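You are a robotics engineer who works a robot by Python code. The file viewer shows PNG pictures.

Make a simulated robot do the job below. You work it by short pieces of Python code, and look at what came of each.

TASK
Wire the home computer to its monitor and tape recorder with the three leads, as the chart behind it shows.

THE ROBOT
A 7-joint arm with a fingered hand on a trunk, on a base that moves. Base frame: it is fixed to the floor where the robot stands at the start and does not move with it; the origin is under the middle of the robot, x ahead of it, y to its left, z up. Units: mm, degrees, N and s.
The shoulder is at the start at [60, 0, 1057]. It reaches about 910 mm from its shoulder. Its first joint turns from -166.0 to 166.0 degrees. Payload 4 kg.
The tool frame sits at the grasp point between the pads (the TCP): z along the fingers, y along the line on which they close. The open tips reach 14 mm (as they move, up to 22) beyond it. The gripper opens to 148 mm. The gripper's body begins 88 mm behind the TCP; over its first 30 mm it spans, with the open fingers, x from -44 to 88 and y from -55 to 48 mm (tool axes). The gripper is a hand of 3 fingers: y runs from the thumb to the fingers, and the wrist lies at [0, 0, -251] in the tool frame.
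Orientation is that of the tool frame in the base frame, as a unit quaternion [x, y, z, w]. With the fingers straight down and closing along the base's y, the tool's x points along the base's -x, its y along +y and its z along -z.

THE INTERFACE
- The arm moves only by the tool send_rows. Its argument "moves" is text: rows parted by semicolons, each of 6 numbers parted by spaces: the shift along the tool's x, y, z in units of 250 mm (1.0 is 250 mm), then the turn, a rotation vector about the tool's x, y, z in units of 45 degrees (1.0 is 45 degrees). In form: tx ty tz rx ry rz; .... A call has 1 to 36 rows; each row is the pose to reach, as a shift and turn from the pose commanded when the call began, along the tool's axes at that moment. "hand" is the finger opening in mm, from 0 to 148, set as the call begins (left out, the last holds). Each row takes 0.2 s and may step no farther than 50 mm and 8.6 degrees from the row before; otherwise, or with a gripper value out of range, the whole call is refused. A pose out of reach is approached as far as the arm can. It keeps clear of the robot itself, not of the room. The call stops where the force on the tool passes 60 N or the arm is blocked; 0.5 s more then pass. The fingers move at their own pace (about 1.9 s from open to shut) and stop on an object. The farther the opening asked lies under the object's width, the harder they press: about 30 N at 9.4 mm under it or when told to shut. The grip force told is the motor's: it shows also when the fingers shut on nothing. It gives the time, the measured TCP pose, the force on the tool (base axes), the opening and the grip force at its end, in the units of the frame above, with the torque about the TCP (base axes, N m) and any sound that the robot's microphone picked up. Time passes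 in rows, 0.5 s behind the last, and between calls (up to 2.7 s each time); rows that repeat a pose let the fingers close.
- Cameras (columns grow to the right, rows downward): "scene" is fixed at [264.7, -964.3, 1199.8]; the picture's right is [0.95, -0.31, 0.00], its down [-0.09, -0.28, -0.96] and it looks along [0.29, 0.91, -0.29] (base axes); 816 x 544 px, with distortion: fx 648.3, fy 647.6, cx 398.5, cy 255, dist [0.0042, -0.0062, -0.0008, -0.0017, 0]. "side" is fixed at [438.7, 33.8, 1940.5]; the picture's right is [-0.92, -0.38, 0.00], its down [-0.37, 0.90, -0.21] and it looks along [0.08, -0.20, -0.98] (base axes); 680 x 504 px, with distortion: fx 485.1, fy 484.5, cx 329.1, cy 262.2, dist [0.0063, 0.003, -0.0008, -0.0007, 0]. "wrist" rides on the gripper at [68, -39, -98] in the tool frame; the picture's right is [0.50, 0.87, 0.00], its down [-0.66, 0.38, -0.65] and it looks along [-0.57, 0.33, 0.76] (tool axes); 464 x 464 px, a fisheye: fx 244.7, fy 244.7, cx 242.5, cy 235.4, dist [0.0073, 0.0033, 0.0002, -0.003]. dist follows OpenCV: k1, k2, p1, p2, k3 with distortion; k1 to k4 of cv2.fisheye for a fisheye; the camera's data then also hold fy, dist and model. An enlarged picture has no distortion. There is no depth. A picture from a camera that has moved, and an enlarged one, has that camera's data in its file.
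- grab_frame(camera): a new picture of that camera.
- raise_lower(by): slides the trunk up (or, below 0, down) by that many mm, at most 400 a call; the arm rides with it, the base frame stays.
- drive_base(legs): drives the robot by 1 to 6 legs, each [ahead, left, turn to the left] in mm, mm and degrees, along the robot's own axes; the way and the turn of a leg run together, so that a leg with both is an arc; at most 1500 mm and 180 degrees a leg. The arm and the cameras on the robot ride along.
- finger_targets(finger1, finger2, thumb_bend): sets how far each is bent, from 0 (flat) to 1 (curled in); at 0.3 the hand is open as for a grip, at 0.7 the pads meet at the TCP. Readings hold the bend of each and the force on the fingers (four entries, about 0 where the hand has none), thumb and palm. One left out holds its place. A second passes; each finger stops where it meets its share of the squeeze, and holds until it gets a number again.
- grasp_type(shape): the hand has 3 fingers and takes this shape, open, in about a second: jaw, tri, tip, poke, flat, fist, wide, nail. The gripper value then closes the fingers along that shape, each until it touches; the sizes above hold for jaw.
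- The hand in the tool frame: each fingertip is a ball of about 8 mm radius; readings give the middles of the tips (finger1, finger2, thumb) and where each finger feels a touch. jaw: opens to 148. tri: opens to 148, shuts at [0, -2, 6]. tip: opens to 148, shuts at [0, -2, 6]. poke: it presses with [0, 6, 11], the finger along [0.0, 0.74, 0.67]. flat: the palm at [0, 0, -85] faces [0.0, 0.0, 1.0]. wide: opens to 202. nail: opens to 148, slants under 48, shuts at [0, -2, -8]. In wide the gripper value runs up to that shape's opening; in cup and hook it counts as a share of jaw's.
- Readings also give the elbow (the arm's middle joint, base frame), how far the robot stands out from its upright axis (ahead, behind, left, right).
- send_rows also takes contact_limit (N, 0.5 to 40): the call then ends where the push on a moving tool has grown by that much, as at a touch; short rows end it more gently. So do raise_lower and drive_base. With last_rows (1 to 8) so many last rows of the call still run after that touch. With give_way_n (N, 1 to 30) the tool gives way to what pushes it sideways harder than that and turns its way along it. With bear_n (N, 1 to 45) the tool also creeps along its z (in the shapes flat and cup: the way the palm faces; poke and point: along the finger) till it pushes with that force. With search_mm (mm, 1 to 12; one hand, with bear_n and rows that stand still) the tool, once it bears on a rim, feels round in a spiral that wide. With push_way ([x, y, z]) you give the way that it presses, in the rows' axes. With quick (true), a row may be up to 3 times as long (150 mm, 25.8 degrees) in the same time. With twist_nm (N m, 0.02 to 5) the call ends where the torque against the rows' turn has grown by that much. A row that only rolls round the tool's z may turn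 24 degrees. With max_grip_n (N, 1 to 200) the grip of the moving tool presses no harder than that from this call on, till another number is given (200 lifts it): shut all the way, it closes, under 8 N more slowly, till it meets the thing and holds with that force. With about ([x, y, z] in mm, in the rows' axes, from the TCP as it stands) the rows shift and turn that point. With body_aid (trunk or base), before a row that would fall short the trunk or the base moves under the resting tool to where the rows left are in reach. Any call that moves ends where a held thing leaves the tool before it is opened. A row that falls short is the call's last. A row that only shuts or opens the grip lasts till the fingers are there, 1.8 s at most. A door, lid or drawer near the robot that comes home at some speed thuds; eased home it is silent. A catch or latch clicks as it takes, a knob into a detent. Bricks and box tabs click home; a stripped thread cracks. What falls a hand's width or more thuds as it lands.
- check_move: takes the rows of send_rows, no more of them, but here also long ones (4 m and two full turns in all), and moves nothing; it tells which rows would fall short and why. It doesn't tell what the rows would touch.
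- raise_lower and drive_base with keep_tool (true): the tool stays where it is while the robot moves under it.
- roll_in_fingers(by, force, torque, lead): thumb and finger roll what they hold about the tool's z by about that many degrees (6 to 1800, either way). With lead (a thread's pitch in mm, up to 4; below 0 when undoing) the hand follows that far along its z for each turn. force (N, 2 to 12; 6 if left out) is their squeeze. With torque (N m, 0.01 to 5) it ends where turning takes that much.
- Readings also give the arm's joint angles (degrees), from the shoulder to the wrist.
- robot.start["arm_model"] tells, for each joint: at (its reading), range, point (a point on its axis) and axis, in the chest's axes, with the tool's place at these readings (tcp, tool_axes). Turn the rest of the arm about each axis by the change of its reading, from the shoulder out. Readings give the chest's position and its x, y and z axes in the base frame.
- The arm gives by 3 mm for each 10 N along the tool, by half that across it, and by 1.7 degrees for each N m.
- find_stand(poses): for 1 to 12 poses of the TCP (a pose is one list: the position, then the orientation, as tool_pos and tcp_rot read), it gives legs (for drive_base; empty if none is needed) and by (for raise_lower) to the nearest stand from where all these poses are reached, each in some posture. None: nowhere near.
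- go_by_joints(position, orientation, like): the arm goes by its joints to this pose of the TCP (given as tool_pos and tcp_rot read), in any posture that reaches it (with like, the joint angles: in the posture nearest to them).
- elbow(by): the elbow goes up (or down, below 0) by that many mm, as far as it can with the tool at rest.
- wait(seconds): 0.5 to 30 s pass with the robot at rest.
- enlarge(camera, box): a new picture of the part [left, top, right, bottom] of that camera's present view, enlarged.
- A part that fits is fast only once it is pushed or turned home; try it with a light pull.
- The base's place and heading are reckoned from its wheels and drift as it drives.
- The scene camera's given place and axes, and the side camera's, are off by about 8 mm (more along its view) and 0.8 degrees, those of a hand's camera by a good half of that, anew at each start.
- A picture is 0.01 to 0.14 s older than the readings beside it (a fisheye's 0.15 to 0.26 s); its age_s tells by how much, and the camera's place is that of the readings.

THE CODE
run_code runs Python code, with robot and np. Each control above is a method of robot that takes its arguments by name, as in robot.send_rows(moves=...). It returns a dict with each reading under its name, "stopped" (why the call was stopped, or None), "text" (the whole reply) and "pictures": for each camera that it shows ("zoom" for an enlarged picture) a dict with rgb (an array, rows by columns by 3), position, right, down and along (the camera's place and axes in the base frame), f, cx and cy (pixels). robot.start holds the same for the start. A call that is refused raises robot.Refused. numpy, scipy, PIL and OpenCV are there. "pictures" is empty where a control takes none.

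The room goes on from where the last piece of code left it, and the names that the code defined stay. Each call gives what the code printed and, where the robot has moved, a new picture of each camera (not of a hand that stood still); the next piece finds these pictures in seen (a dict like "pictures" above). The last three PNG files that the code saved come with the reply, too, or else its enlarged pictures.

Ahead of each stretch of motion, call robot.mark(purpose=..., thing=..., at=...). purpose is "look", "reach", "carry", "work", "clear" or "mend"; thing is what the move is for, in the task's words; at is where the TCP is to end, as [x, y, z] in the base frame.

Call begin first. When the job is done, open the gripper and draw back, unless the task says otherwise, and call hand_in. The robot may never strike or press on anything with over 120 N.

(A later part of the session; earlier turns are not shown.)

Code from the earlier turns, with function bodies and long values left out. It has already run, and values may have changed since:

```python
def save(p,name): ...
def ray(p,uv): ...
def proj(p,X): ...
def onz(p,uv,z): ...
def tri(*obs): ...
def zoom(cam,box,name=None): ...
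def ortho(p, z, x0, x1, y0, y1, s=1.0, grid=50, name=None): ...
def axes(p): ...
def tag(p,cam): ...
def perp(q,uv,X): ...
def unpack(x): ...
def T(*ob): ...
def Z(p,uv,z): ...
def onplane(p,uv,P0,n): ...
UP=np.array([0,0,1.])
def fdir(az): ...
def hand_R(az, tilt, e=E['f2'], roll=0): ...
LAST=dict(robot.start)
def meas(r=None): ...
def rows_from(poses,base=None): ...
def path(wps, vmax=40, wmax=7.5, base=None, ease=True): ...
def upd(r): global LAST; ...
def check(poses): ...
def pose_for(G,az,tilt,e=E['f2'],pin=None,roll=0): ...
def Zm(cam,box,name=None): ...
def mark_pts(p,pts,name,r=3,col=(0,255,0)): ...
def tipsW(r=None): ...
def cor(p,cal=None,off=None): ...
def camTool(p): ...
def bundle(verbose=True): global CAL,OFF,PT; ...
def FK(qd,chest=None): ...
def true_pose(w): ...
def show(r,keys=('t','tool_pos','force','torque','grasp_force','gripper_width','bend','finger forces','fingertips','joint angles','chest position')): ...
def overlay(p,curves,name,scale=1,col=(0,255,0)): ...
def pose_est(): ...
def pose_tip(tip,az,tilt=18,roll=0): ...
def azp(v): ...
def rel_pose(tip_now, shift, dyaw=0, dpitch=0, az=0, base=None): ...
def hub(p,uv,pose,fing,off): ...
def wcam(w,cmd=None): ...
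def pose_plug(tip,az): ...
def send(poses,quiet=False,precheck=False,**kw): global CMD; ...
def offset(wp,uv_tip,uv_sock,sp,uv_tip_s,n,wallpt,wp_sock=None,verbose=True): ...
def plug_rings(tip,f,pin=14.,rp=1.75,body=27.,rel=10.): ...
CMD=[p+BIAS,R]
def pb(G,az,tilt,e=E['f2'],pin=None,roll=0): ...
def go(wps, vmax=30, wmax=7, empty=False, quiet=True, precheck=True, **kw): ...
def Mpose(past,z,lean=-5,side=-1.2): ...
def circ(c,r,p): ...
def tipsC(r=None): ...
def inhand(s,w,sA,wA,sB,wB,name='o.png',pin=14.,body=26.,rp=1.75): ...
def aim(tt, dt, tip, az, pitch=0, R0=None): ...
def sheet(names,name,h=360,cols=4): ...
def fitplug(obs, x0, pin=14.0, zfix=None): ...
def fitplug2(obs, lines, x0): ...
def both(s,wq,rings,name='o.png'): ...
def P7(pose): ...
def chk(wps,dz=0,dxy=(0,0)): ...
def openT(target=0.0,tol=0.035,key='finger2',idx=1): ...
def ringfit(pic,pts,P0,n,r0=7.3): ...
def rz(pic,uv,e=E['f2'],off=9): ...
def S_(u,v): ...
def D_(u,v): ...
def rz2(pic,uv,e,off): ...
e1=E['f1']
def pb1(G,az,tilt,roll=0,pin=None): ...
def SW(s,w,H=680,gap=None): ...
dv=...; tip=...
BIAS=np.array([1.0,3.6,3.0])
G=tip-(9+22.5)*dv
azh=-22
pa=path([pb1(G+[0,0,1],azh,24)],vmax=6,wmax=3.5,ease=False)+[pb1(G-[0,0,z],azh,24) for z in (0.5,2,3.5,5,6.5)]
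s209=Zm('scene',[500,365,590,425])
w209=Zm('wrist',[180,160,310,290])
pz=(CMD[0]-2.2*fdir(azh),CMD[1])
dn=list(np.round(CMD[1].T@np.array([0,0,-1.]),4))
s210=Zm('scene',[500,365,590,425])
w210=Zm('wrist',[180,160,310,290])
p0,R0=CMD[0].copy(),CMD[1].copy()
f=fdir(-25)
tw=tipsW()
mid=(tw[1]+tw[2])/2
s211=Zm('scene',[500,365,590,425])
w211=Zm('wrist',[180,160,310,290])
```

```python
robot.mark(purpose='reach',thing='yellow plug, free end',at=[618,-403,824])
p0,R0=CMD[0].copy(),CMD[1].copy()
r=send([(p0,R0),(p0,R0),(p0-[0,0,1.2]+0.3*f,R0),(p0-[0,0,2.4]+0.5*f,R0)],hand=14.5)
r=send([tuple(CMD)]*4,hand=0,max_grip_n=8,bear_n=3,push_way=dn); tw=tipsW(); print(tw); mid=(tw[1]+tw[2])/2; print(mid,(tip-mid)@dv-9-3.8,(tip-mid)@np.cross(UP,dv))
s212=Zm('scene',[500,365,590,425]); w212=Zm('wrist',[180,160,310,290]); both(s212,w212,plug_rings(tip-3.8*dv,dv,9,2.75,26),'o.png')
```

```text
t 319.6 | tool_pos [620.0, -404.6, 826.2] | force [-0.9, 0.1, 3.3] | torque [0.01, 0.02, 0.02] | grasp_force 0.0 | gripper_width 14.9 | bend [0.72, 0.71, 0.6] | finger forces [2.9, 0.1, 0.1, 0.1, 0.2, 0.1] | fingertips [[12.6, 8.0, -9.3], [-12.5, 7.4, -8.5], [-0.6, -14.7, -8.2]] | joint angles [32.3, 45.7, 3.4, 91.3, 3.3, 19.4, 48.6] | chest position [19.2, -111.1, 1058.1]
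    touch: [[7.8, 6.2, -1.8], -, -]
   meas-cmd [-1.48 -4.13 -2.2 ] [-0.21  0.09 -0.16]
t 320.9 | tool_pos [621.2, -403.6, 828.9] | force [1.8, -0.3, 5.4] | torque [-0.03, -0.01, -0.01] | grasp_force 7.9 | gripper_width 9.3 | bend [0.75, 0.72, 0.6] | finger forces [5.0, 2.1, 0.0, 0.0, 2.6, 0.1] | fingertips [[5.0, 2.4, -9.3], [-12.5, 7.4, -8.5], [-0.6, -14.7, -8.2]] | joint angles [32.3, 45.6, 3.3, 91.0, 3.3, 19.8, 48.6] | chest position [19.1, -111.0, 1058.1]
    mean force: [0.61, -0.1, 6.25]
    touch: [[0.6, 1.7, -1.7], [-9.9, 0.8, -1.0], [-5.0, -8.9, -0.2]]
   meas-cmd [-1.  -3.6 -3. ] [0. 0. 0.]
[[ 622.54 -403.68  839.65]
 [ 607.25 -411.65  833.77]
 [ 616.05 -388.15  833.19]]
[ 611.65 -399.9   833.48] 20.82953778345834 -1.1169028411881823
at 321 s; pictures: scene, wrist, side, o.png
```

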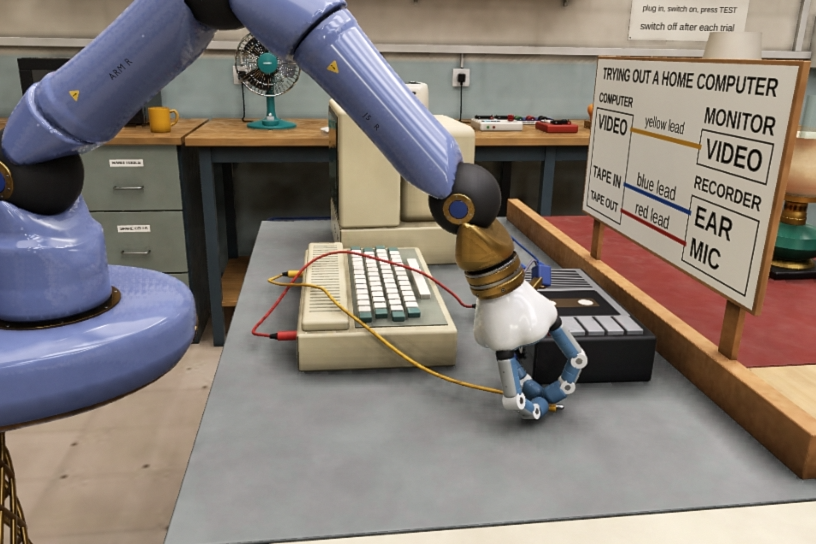

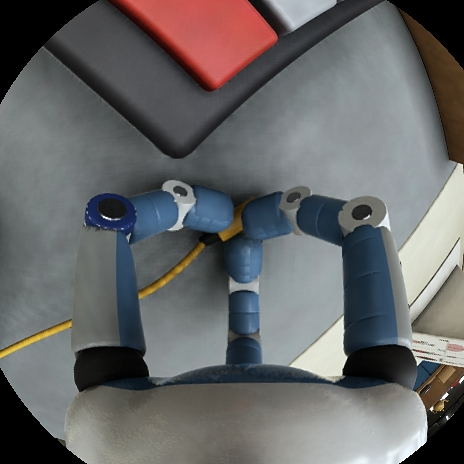

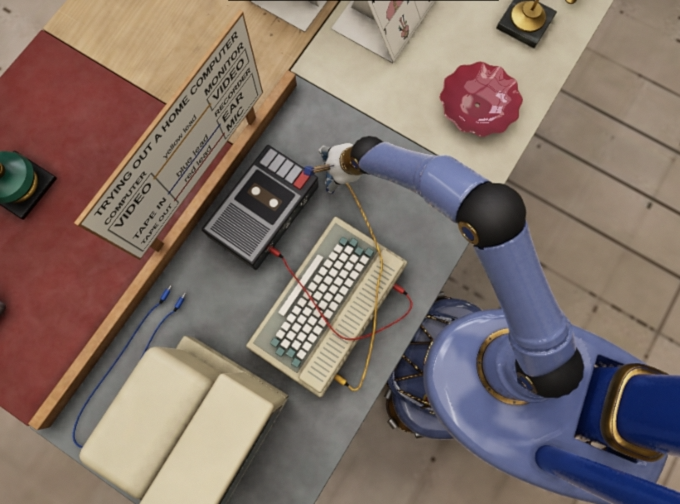

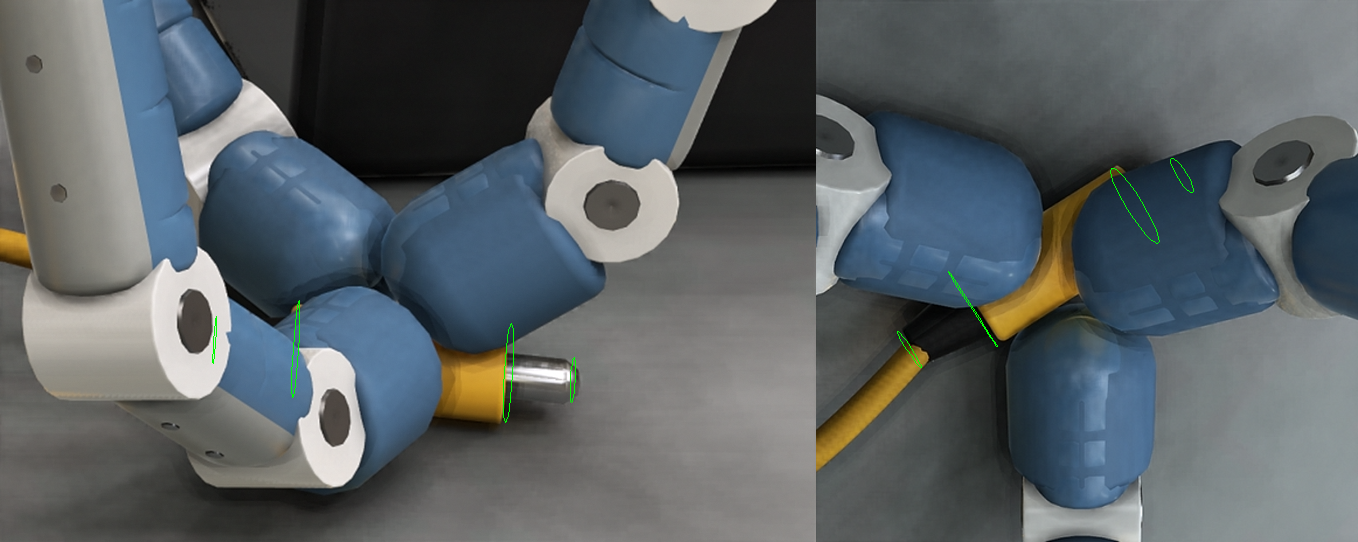

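```python
robot.mark(purpose='mend',thing='yellow plug, free end (seat the nails)',at=[618,-403,824])
p0,R0=CMD[0].copy(),CMD[1].copy()
r=send([(p0+[0,0,2],R0),(p0+[0,0,3.2],R0)])
p0,R0=CMD[0].copy(),CMD[1].copy()
r=send([(p0,R0),(p0,R0)]+[(p0-[0,0,z]-1.0*f,R0) for z in (2,4,6)],hand=16); tw=tipsW(); print(tw); mid=(tw[1]+tw[2])/2; print(mid,(tip-mid)@dv-9-3.8,(tip-mid)@np.cross(UP,dv))
s213=Zm('scene',[500,365,590,425]); w213=Zm('wrist',[180,160,310,290]); both(s213,w213,plug_rings(tip-3.8*dv,dv,9,2.75,26),'o.png')
```

```text
t 321.7 | tool_pos [620.2, -404.0, 829.9] | force [-0.5, 0.1, -0.4] | torque [0.0, 0.03, -0.01] | grasp_force 5.6 | gripper_width 7.7 | bend [0.77, 0.72, 0.6] | finger forces [1.0, 6.1, 0.0, 0.1, 6.1, 0.0] | fingertips [[4.3, 1.8, -10.5], [-10.2, 8.3, -8.5], [-0.6, -13.9, -8.4]] | joint angles [32.2, 45.4, 3.3, 91.0, 3.3, 20.1, 48.7] | chest position [19.4, -111.2, 1058.0]
    touch: [[-2.2, 0.7, -4.7], [-7.8, 2.5, -1.2], [-4.4, -9.4, -0.5]]
   meas-cmd [-2.  -4.  -5.2] [0.28 0.16 0.28]
t 323.9 | tool_pos [619.4, -404.2, 826.2] | force [0.4, -0.6, 5.0] | torque [-0.06, -0.03, 0.0] | grasp_force 0.0 | gripper_width 16.3 | bend [0.71, 0.71, 0.59] | finger forces [4.5, 0.0, 0.0, 0.0, 0.3, 0.1] | fingertips [[14.3, 8.1, -8.8], [-14.0, 7.6, -8.0], [0.4, -16.5, -8.2]] | joint angles [32.3, 45.8, 3.4, 91.4, 3.4, 19.2, 48.5] | chest position [19.2, -111.1, 1058.1]
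    touch: [[8.0, 6.3, -1.8], -, -]
   meas-cmd [-1.89 -4.62 -2.9 ] [0. 0. 0.]
[[ 630.07 -408.32  840.92]
 [ 604.27 -412.78  830.13]
 [ 614.98 -386.83  830.47]]
[ 609.63 -399.8   830.3 ] 22.647372261947464 -0.26142301814306723
at 324 s; pictures: scene, wrist, side, o.png
```

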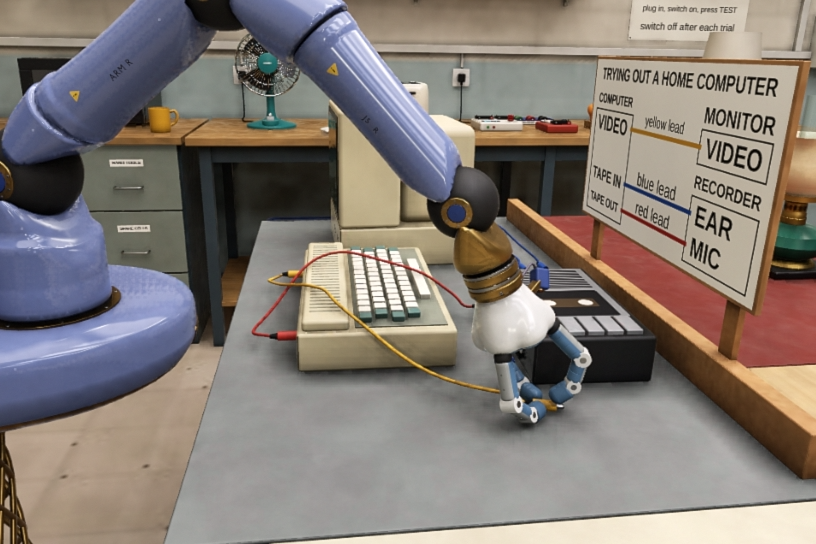

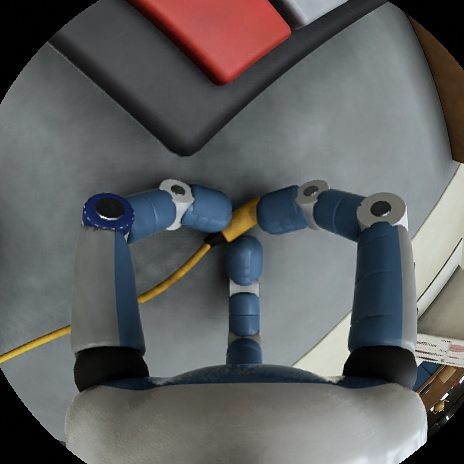

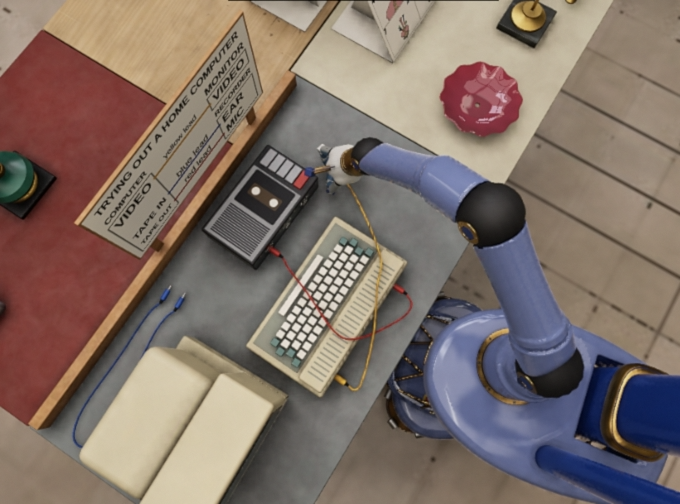

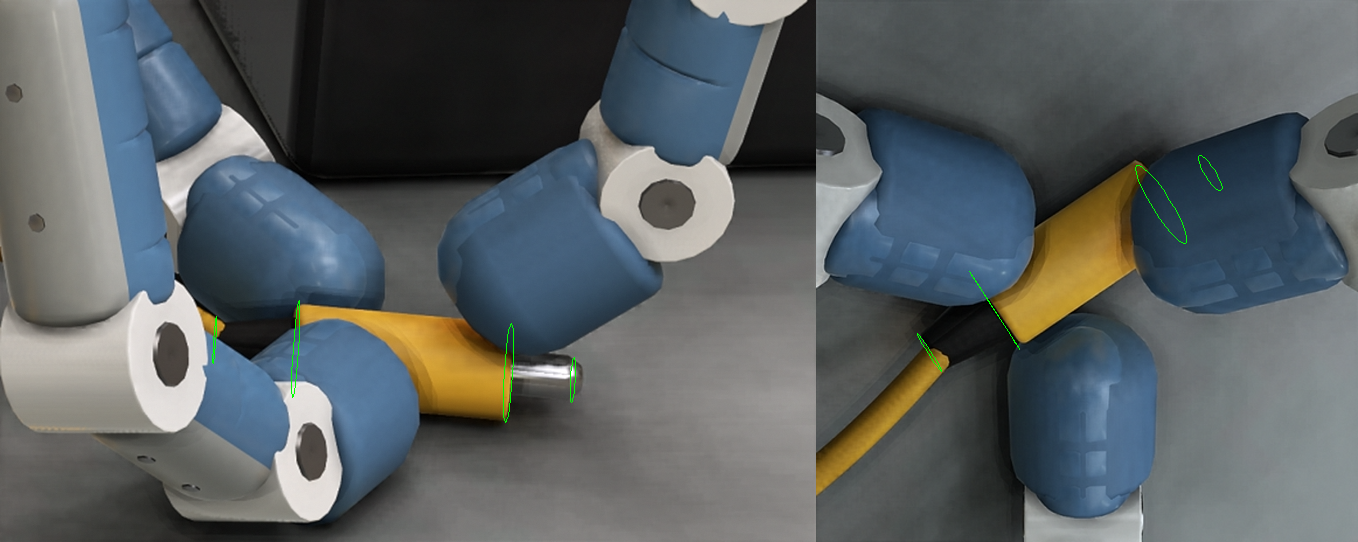

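```python
robot.mark(purpose='reach',thing='yellow plug, free end',at=[618,-403,824])
p0,R0=CMD[0].copy(),CMD[1].copy()
r=send([(p0-[0,0,2],R0),(p0-[0,0,3.6],R0)])
r=send([tuple(CMD)]*3,hand=0,max_grip_n=10); tw=tipsW(); print(tw); mid=(tw[1]+tw[2])/2; print(mid,(tip-mid)@dv-9-3.8,(tip-mid)@np.cross(UP,dv))
s214=Zm('scene',[500,365,590,425]); w214=Zm('wrist',[180,160,310,290]); both(s214,w214,plug_rings(tip-3.8*dv,dv,9,2.75,26),'o.png')
```

```text
t 324.5 | tool_pos [619.5, -404.6, 826.0] | force [-0.1, 0.6, 10.7] | torque [-0.04, -0.08, -0.01] | grasp_force 0.1 | gripper_width 16.6 | bend [0.72, 0.71, 0.59] | finger forces [10.5, 0.1, 0.0, 0.0, 0.7, 0.0] | fingertips [[14.3, 8.1, -8.8], [-14.0, 7.6, -8.0], [0.4, -16.5, -8.2]] | joint angles [32.5, 45.9, 3.5, 91.4, 3.4, 18.9, 48.3] | chest position [18.7, -111.6, 1058.2]
    touch: [[9.6, 4.9, -1.8], -, [-5.0, -11.1, -5.7]]
   meas-cmd [-1.79 -5.02  0.5 ] [-0.02 -0.12  0.13]
t 325.3 | tool_pos [619.5, -404.1, 826.1] | force [2.1, -0.9, 11.6] | torque [-0.04, -0.07, 0.0] | grasp_force 0.0 | gripper_width 13.7 | bend [0.72, 0.72, 0.59] | finger forces [11.3, 0.8, 0.0, 0.0, 0.7, 0.1] | fingertips [[13.7, 7.9, -8.8], [-11.4, 6.2, -8.5], [0.4, -16.5, -8.2]] | joint angles [32.5, 45.9, 3.5, 91.4, 3.4, 18.9, 48.3] | chest position [18.9, -111.7, 1058.1]
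    mean force: [0.92, -0.31, 11.16]
    touch: [[8.6, 5.3, -2.2], [-7.8, 0.2, -4.7], [-4.9, -10.3, -5.5]]
   meas-cmd [-1.79 -4.52  0.6 ] [-0.13 -0.24  0.12]
[[ 629.54 -408.07  840.62]
 [ 606.43 -410.81  831.07]
 [ 615.03 -386.73  830.31]]
[ 610.73 -398.77  830.69] 22.159251325967954 -1.6885875540963753
at 325 s; pictures: scene, wrist, side, o.png
```

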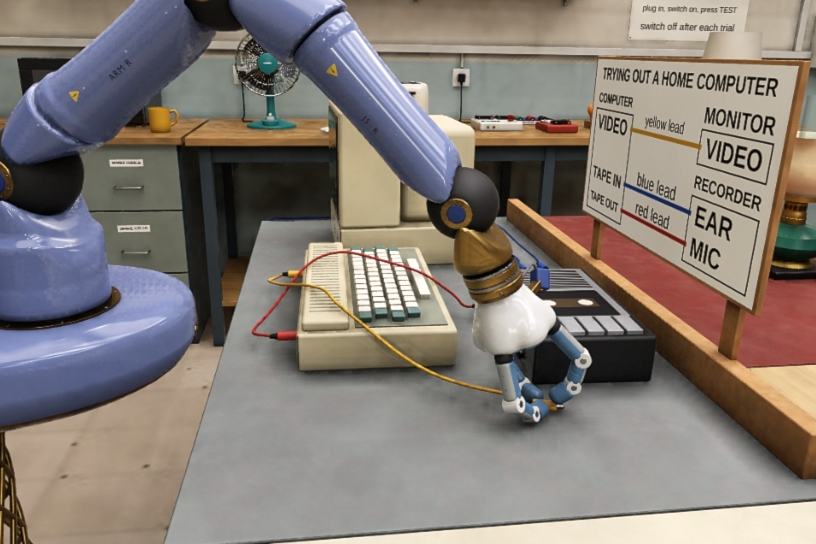

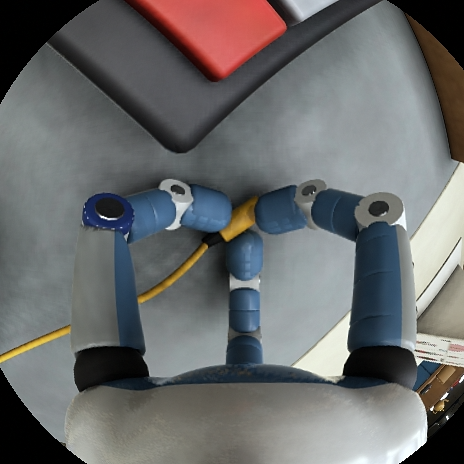

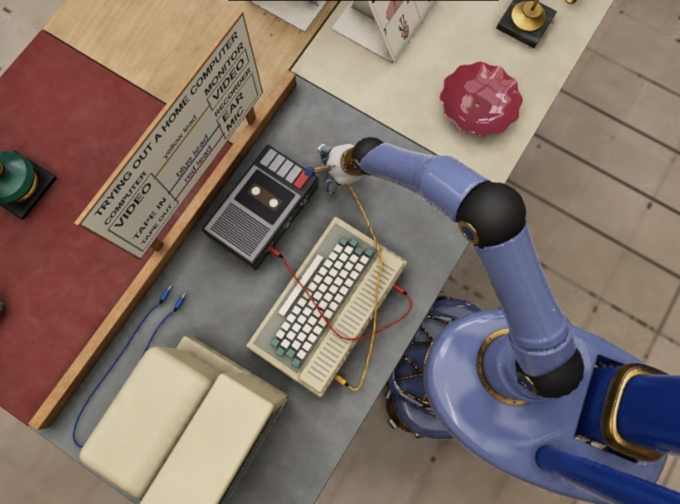

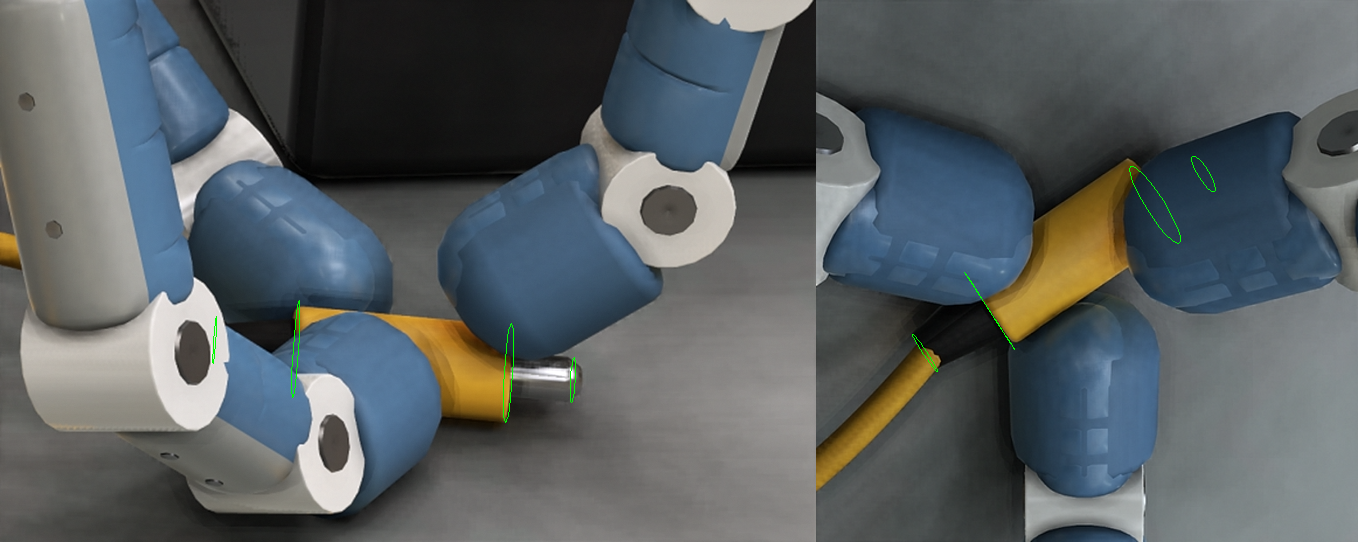

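```python
r=robot.grab_frame(camera='wrist'); print(r['text'])
```

```text
taken
at 325 s; pictures: none, as the robot has not moved
```

```python
r=send([tuple(CMD)]*2,hand=0,max_grip_n=15); tw=tipsW(); print(tw); mid=(tw[1]+tw[2])/2; print(mid,(tip-mid)@dv-9-3.8,(tip-mid)@np.cross(UP,dv))
s215=Zm('scene',[500,365,590,425]); w215=Zm('wrist',[180,160,310,290]); both(s215,w215,plug_rings(tip-3.8*dv,dv,9,2.75,26),'o.png')
```

```text
t 326.2 | tool_pos [618.4, -404.8, 822.6] | force [0.4, 1.0, 5.6] | torque [0.04, 0.07, -0.04] | grasp_force 15.3 | gripper_width 11.0 | bend [0.79, 0.73, 0.6] | finger forces [8.1, 12.2, 0.1, 0.1, 13.9, 0.1] | fingertips [[3.8, 1.4, -17.1], [-8.3, 8.0, -8.9], [-0.1, -13.6, -8.8]] | joint angles [32.5, 46.1, 3.4, 91.3, 3.4, 19.0, 48.4] | chest position [19.2, -111.7, 1057.9]
    mean force: [1.54, -0.62, 9.32]
    touch: [[-3.3, -0.8, -11.5], [-4.9, 2.1, -3.7], [-4.6, -9.4, -4.4]]
   meas-cmd [-2.89 -5.22 -2.9 ] [0.09 0.02 0.13]
[[ 615.59 -402.96  839.85]
 [ 608.24 -412.69  829.43]
 [ 613.56 -390.26  827.86]]
[ 610.9  -401.48  828.64] 20.732226241507075 0.6262654772716773
at 326 s; pictures: scene, wrist, side, o.png
```

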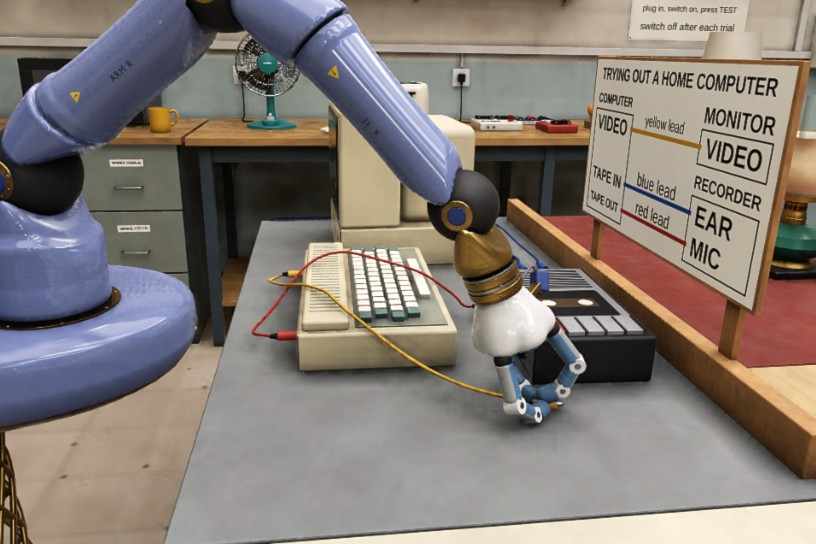

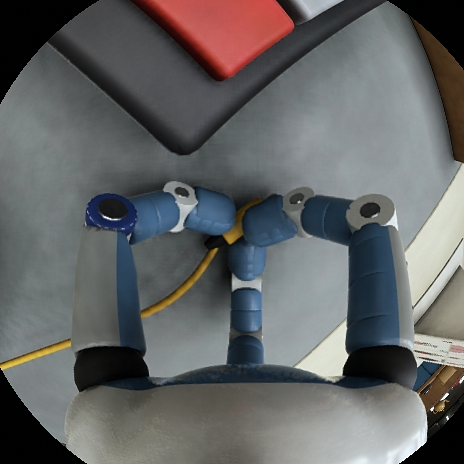

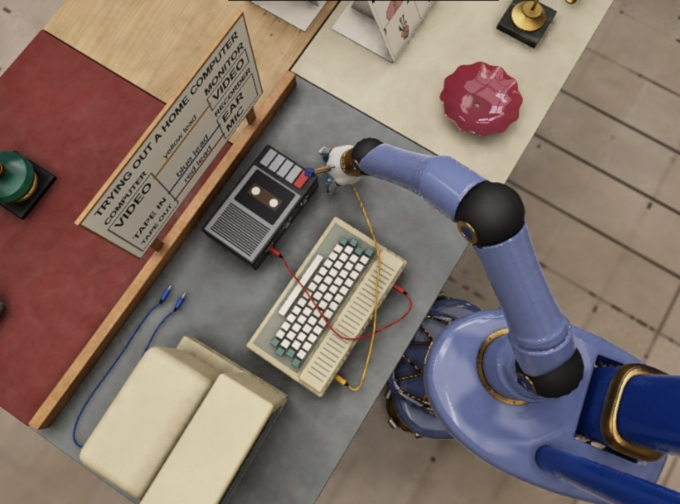

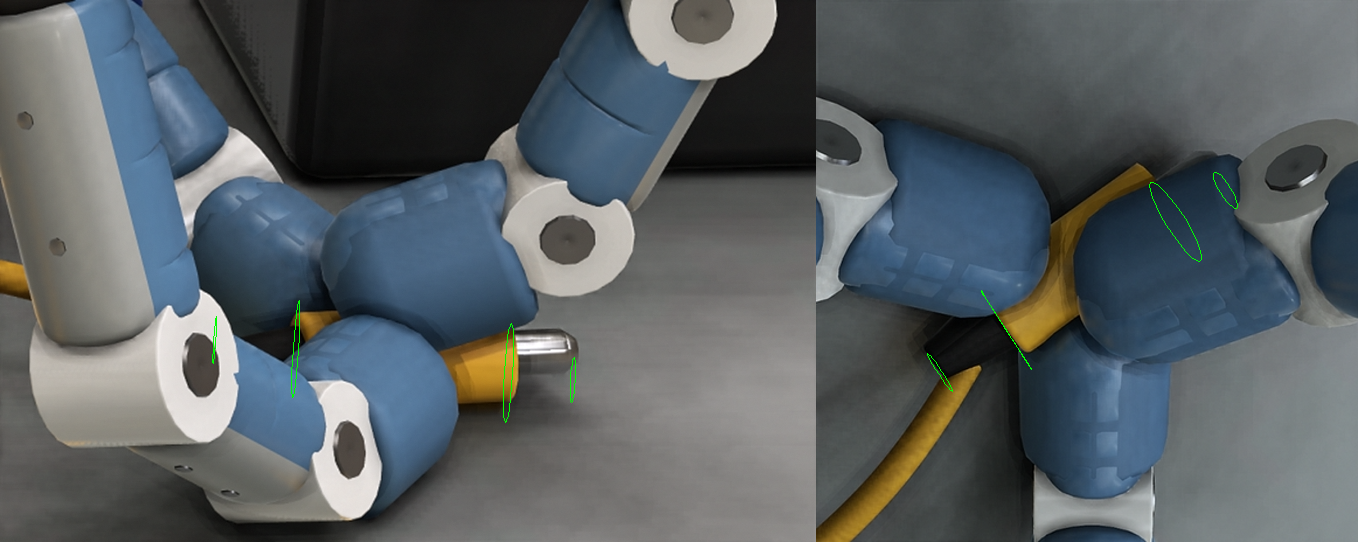

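```python
robot.mark(purpose='carry',thing='yellow plug, free end',at=[600,-400,862])
r=upd(robot.finger_targets(finger1=0.0)); show(r)
Gn=np.array([611,-401,829.])
BIAS=np.array([1.5,4.2,3.5])
r=go([pb1(Gn+[0,0,12],azh,25),pb1(Gn+[-8,3,36],azh,44)],vmax=10,wmax=5); show(r); print(CMD[0]-meas()[0])
s216=Zm('scene',[490,335,580,395]); w216=Zm('wrist',[180,160,310,290]); sheet(['s216','w216'],'a.png',h=680,cols=2)
```

```text
t 327.6 | tool_pos [618.2, -405.3, 822.5] | force [0.5, 0.1, 5.0] | torque [0.04, -0.03, -0.01] | grasp_force 16.8 | gripper_width 11.3 | bend [0.72, 0.74, 0.6] | finger forces [4.9, 14.4, 0.0, 0.1, 14.9, 0.1] | fingertips [[15.0, 8.7, -12.4], [-6.2, 7.4, -9.1], [-0.5, -12.8, -10.3]] | joint angles [32.5, 46.1, 3.5, 91.3, 3.4, 19.0, 48.3] | chest position [19.1, -111.8, 1058.1]
    mean force: [-0.08, 0.95, 5.37]
    touch: [[10.9, 2.6, -4.4], [-5.0, 1.0, -3.4], [-3.8, -9.6, -5.0]]
t 329.5 | tool_pos [613.3, -399.7, 862.3] | force [-0.1, 0.2, 0.0] | torque [-0.03, -0.02, -0.03] | grasp_force 13.6 | gripper_width 39.1 | bend [0.51, 0.74, 0.61] | finger forces [0.0, 13.6, 0.0, 0.0, 13.0, 0.1] | fingertips [[39.3, 23.2, -1.4], [-5.1, 8.2, -10.0], [-0.5, -12.8, -10.3]] | joint angles [43.6, 38.9, 15.3, 110.8, 2.0, -11.9, 44.8] | chest position [19.8, -112.0, 1058.0]
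    touch: [-, [-4.0, 1.5, -5.0], [-0.8, -8.2, -6.8]]
[1.75 1.64 6.07]
at 330 s; pictures: scene, wrist, side, a.png
```

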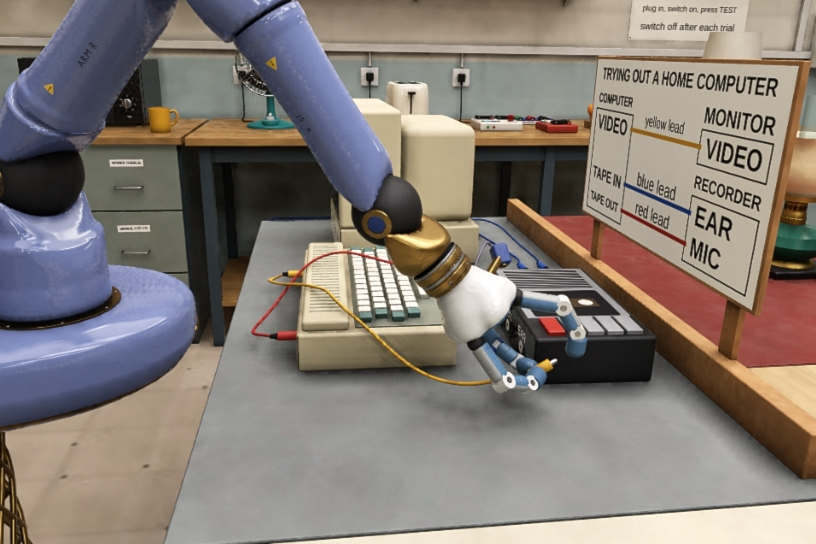

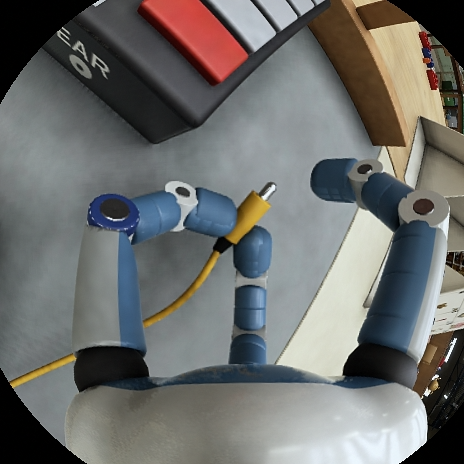

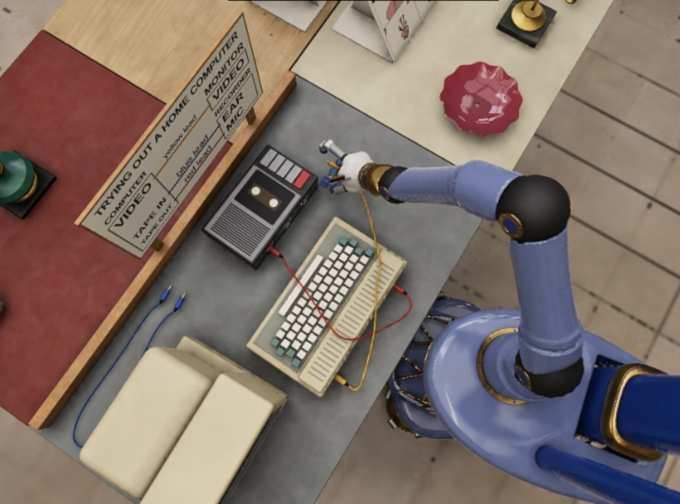

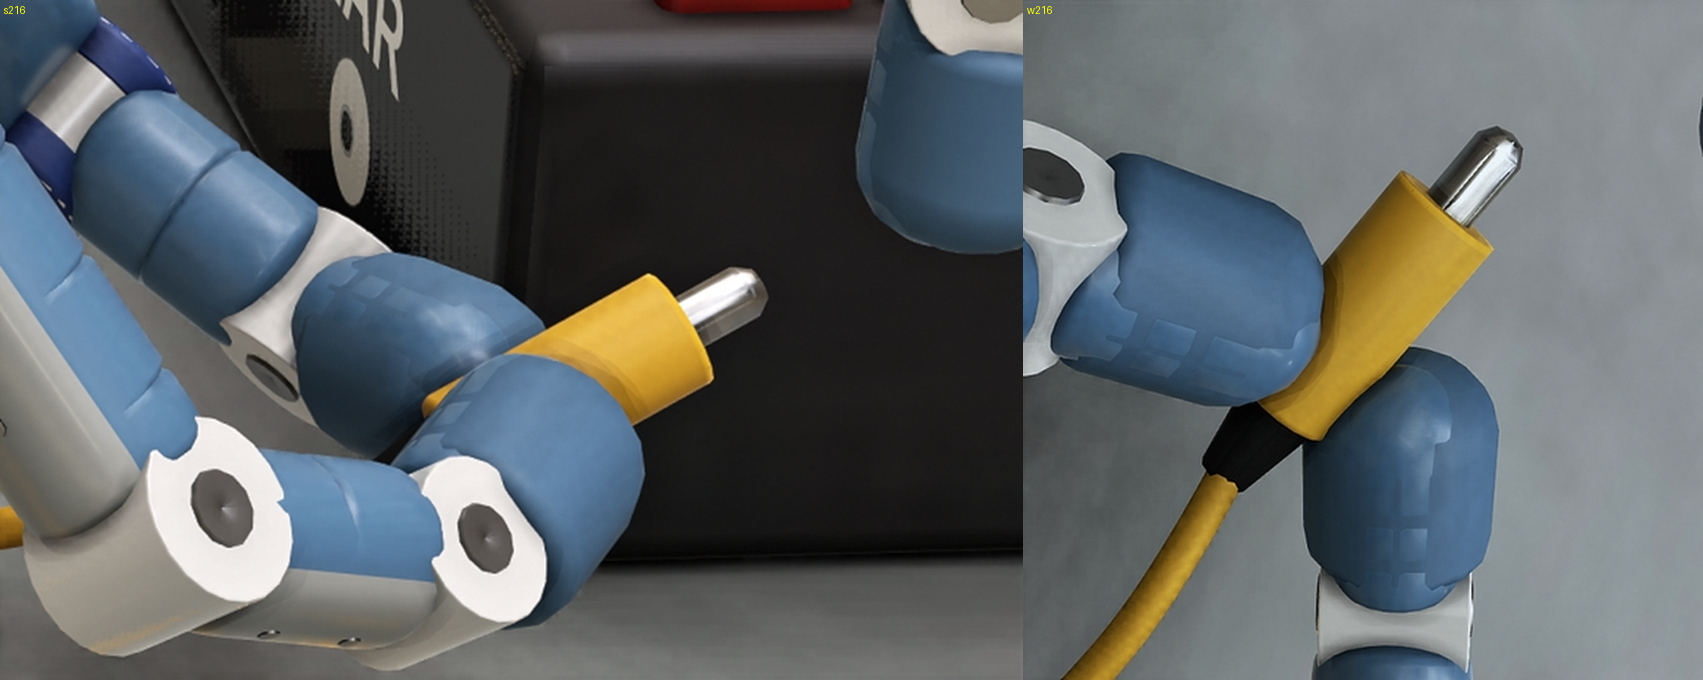

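```python
a,b=SW(s216,w216)
tip,dv,res=fitplug2([a(763,283)+(0,),b(1510,131)+(0,),a(680,327)+(9,),b(1450,213)+(9,),b(1222,478)+(45,)],[a(600,367)+(1,),b(1380,295)+(1,)],[630,-405,875,-5,25]); print(tip,azp(dv),res)
both(s216,w216,plug_rings(tip,dv,9,2.75,26),'o.png')
def inT(tip,dv,e=None):
    e=e1 if e is None else e
    p,R=meas(); tt=R.T@(tip-p); dt=R.T@dv; l=np.cross(e,[0,0,1.])
    ft=np.array(LAST['fingertips']); mid=(ft[1]+ft[2])/2 if e is e1 else (ft[0]+ft[2])/2
    print('tip r,l,z',np.round([tt@e,tt@l,tt[2]],1),'rho %.1f yaw %.1f'%(np.degrees(np.arctan2(dt[2],dt@e)),np.degrees(np.arcsin(dt@l))),'d %.1f'%((tt-mid)@dt-9),'axis off mid',np.round([(v@e,v@l,v[2]) for v in [tt-dt*((tt-mid)@dt)-mid]],1),'mid l %.1f'%(mid@l))
    return tt,dt
tt,dt=inT(tip,dv)
```

```text
[ 633.02 -398.66  875.82] (np.float64(-1.89), np.float64(24.68)) [ 0.6 -0.1  0.6 -1.  -0.1 -0.4  1.  -0.3  0.7 -0.4  0.4 -0.5 -0.4 -0.   0.   0.4 -0.3]
tip r,l,z [22.3  8.3  2.7] rho 17.8 yaw 18.2 d 20.5 axis off mid [[-0.9 -1.5  4.2]] mid l 0.6
at 330 s; pictures: o.png
```

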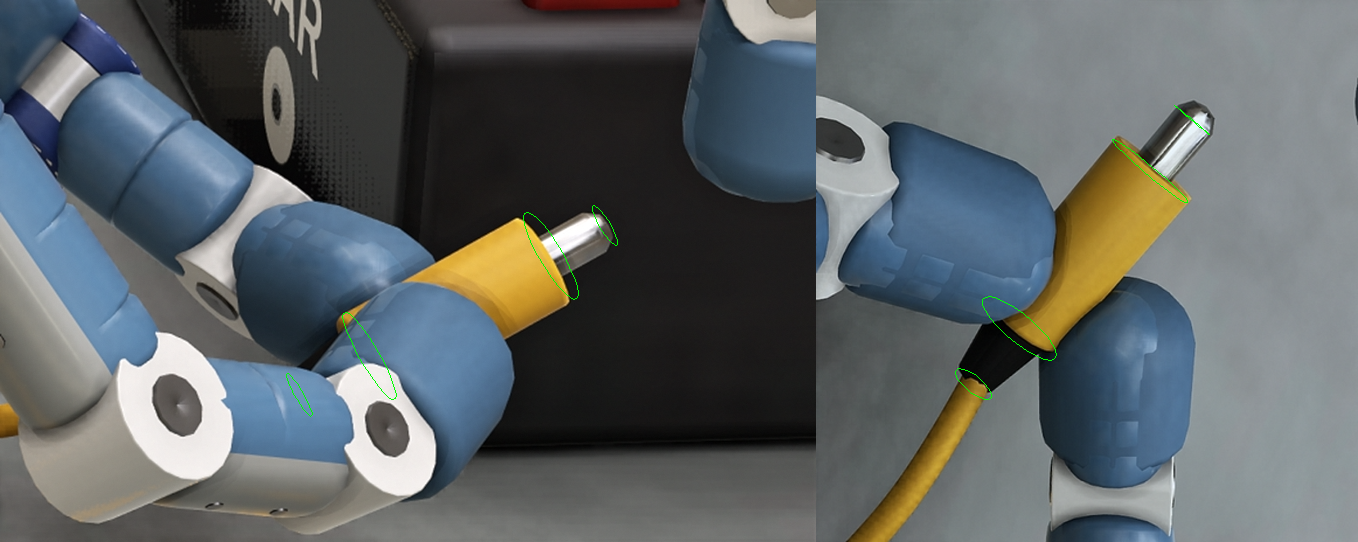

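```python
r=send(path([pb1(Gn+[-10,3,36],azh,50)],vmax=10,wmax=2,ease=False),max_grip_n=7)
s217=Zm('scene',[490,335,580,395]); w217=Zm('wrist',[180,160,310,290]); sheet(['s217','w217'],'a.png',h=680,cols=2)
```

```text
t 330.8 | tool_pos [611.0, -401.0, 862.8] | force [-0.8, -0.3, -1.1] | torque [-0.02, -0.01, 0.0] | grasp_force 5.5 | gripper_width 51.2 | bend [0.44, 0.75, 0.61] | finger forces [0.0, 5.9, 0.0, 0.0, 5.5, 0.0] | fingertips [[50.0, 29.4, -1.8], [-5.1, 8.2, -10.0], [0.7, -14.0, -10.0]] | joint angles [46.9, 40.1, 18.2, 114.8, -1.0, -22.2, 45.4] | chest position [19.8, -111.9, 1058.1]
    touch: [-, [-3.4, 2.3, -6.0], [-2.3, -7.8, -8.2]]
   meas-cmd [-2.01 -2.95 -6.76] [ 0.3   0.12 -0.05]
at 331 s; pictures: scene, wrist, side, a.png
```

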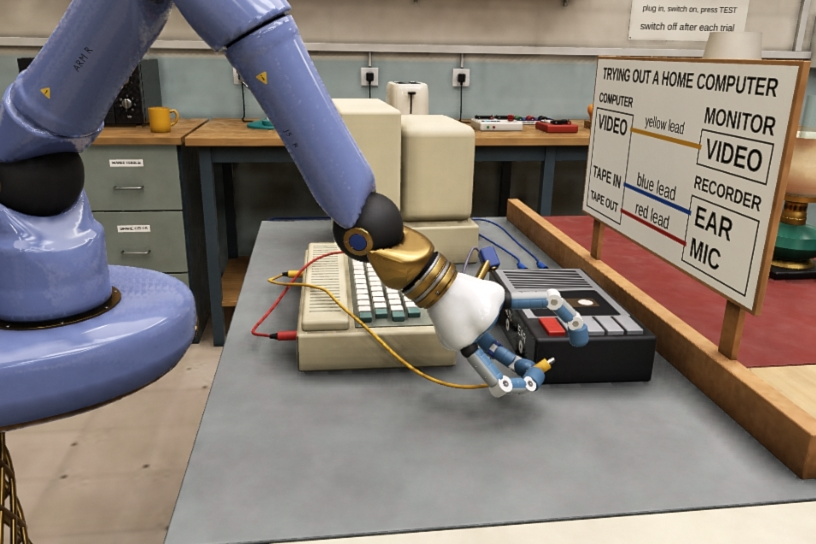

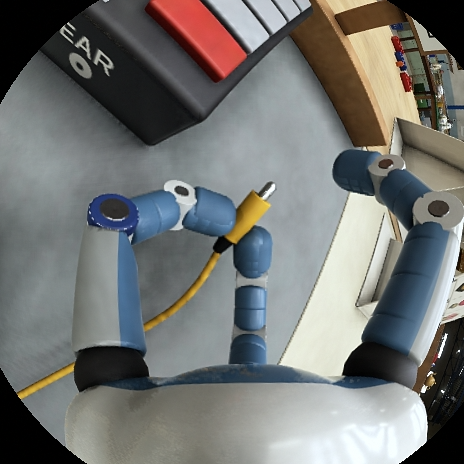

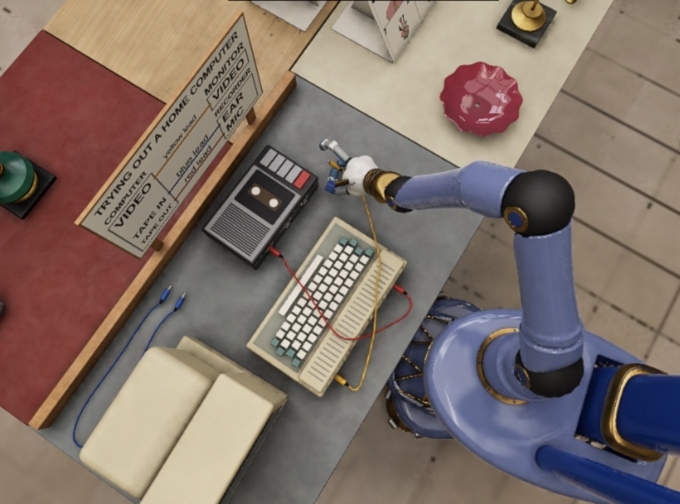

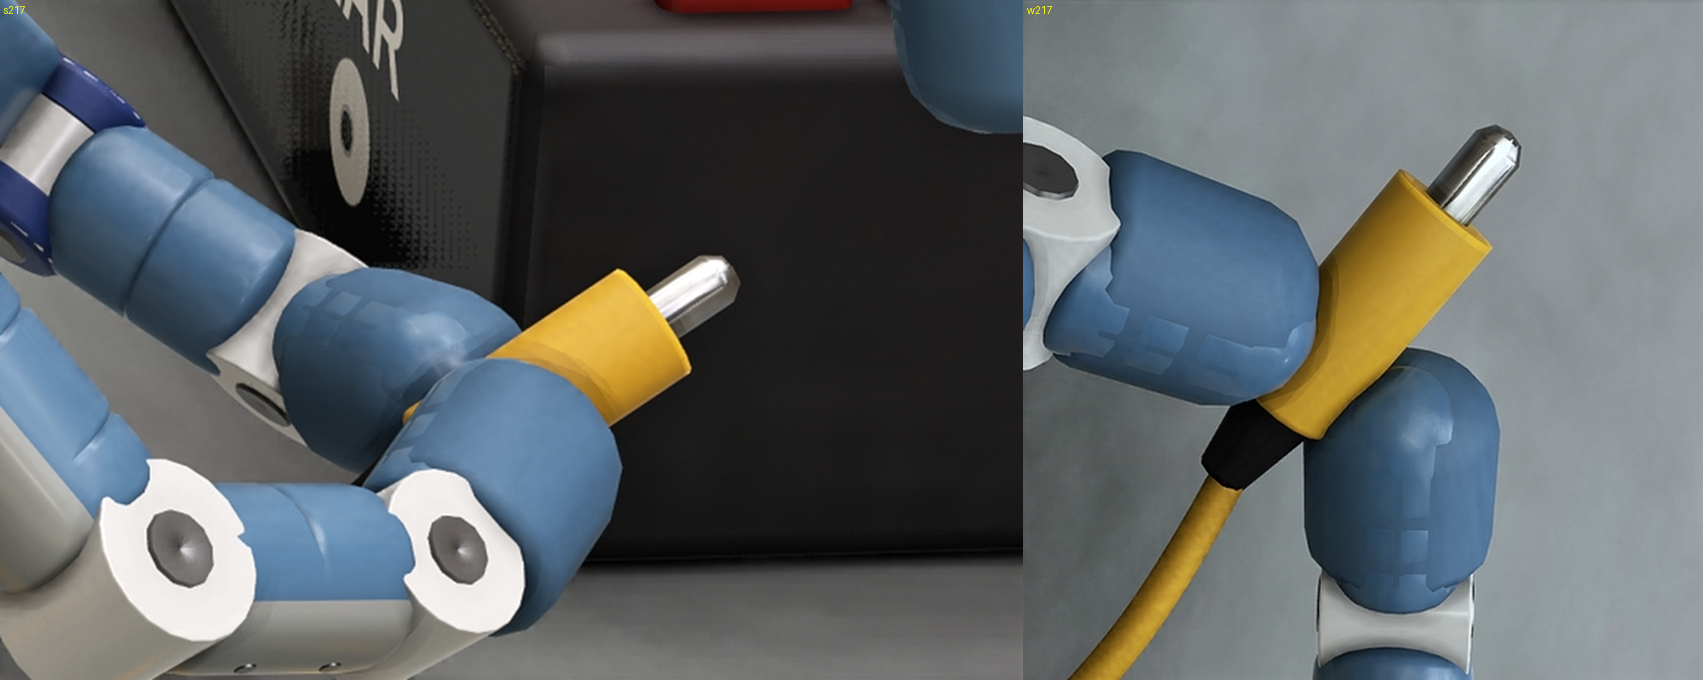

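```python
BIAS=np.array([1.7,3.5,4.0])
Gd=np.array([603,-418,833.])
robot.mark(purpose='mend',thing='yellow plug, free end (set down to grip anew)',at=[round(v) for v in pb1(Gd-[0,0,3],-30,22)[0]-BIAS])
r=go([pb1(Gd+[0,2,14],-29,27),pb1(Gd+[0,0,2],-30,22)],vmax=12,wmax=6)
r=send([pb1(Gd-[0,0,z],-30,22) for z in (0,1.5,3,4.5,6)],contact_limit=1.5); print(tipsW())
p0,R0=CMD[0].copy(),CMD[1].copy()
r=send([(p0+[0,0,0.7],R0),(p0+[0,0,1.5],R0),(p0+[0,0,3],R0)]+path([pb1(Gd-8*fdir(-25)+[0,0,4],-27,33)],vmax=5,wmax=4,base=(p0+[0,0,3],R0),ease=False),hand=22); print(tipsW())
s218=Zm('scene',[495,370,585,430]); w218=Zm('wrist',[180,160,310,290]); sheet(['s218','w218'],'a.png',h=680,cols=2)
```

```text
t 334.8 | tool_pos [610.6, -424.0, 823.5] | force [0.2, 0.6, 1.3] | torque [0.08, -0.01, 0.02] | grasp_force 5.8 | gripper_width 64.8 | bend [0.36, 0.75, 0.61] | finger forces [0.0, 5.2, 0.0, 0.0, 6.6, 0.0] | fingertips [[62.2, 34.8, -3.3], [-5.1, 8.2, -10.0], [0.7, -14.0, -10.0]] | joint angles [27.1, 47.0, -5.4, 88.9, 10.2, 22.6, 51.7] | chest position [19.7, -111.9, 1058.0]
    touch: [-, [-3.3, 1.9, -8.0], [-2.2, -7.2, -7.8]]
    stopped in row 5: the force on the tool changed by as much as was asked; the commanded pose now lies on the row's line, as far along as the tool got
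   meas-cmd [-3.2  -4.25 -4.  ] [ 0.18  0.02 -0.09]
[[ 667.2  -455.77  853.13]
 [ 602.27 -430.35  832.64]
 [ 608.49 -408.38  830.43]]
t 336.5 | tool_pos [606.7, -420.6, 833.1] | force [0.8, -0.7, -0.2] | torque [-0.01, 0.0, -0.02] | grasp_force 7.1 | gripper_width 25.1 | bend [0.68, 0.71, 0.56] | finger forces [0.0, 0.1, 0.0, 0.1, 0.0, 0.1] | fingertips [[18.0, 11.8, -8.3], [-14.3, 8.2, -9.7], [-0.2, -20.7, -9.0]] | joint angles [33.5, 42.3, 2.6, 101.0, 10.4, 4.1, 44.9] | chest position [19.9, -111.7, 1058.0]
   meas-cmd [-0.68 -4.42 -5.6 ] [-0.05  0.41 -0.08]
[[ 618.3  -427.82  851.69]
 [ 589.35 -427.72  836.85]
 [ 602.61 -398.48  834.93]]
at 336 s; pictures: scene, wrist, side, a.png
```

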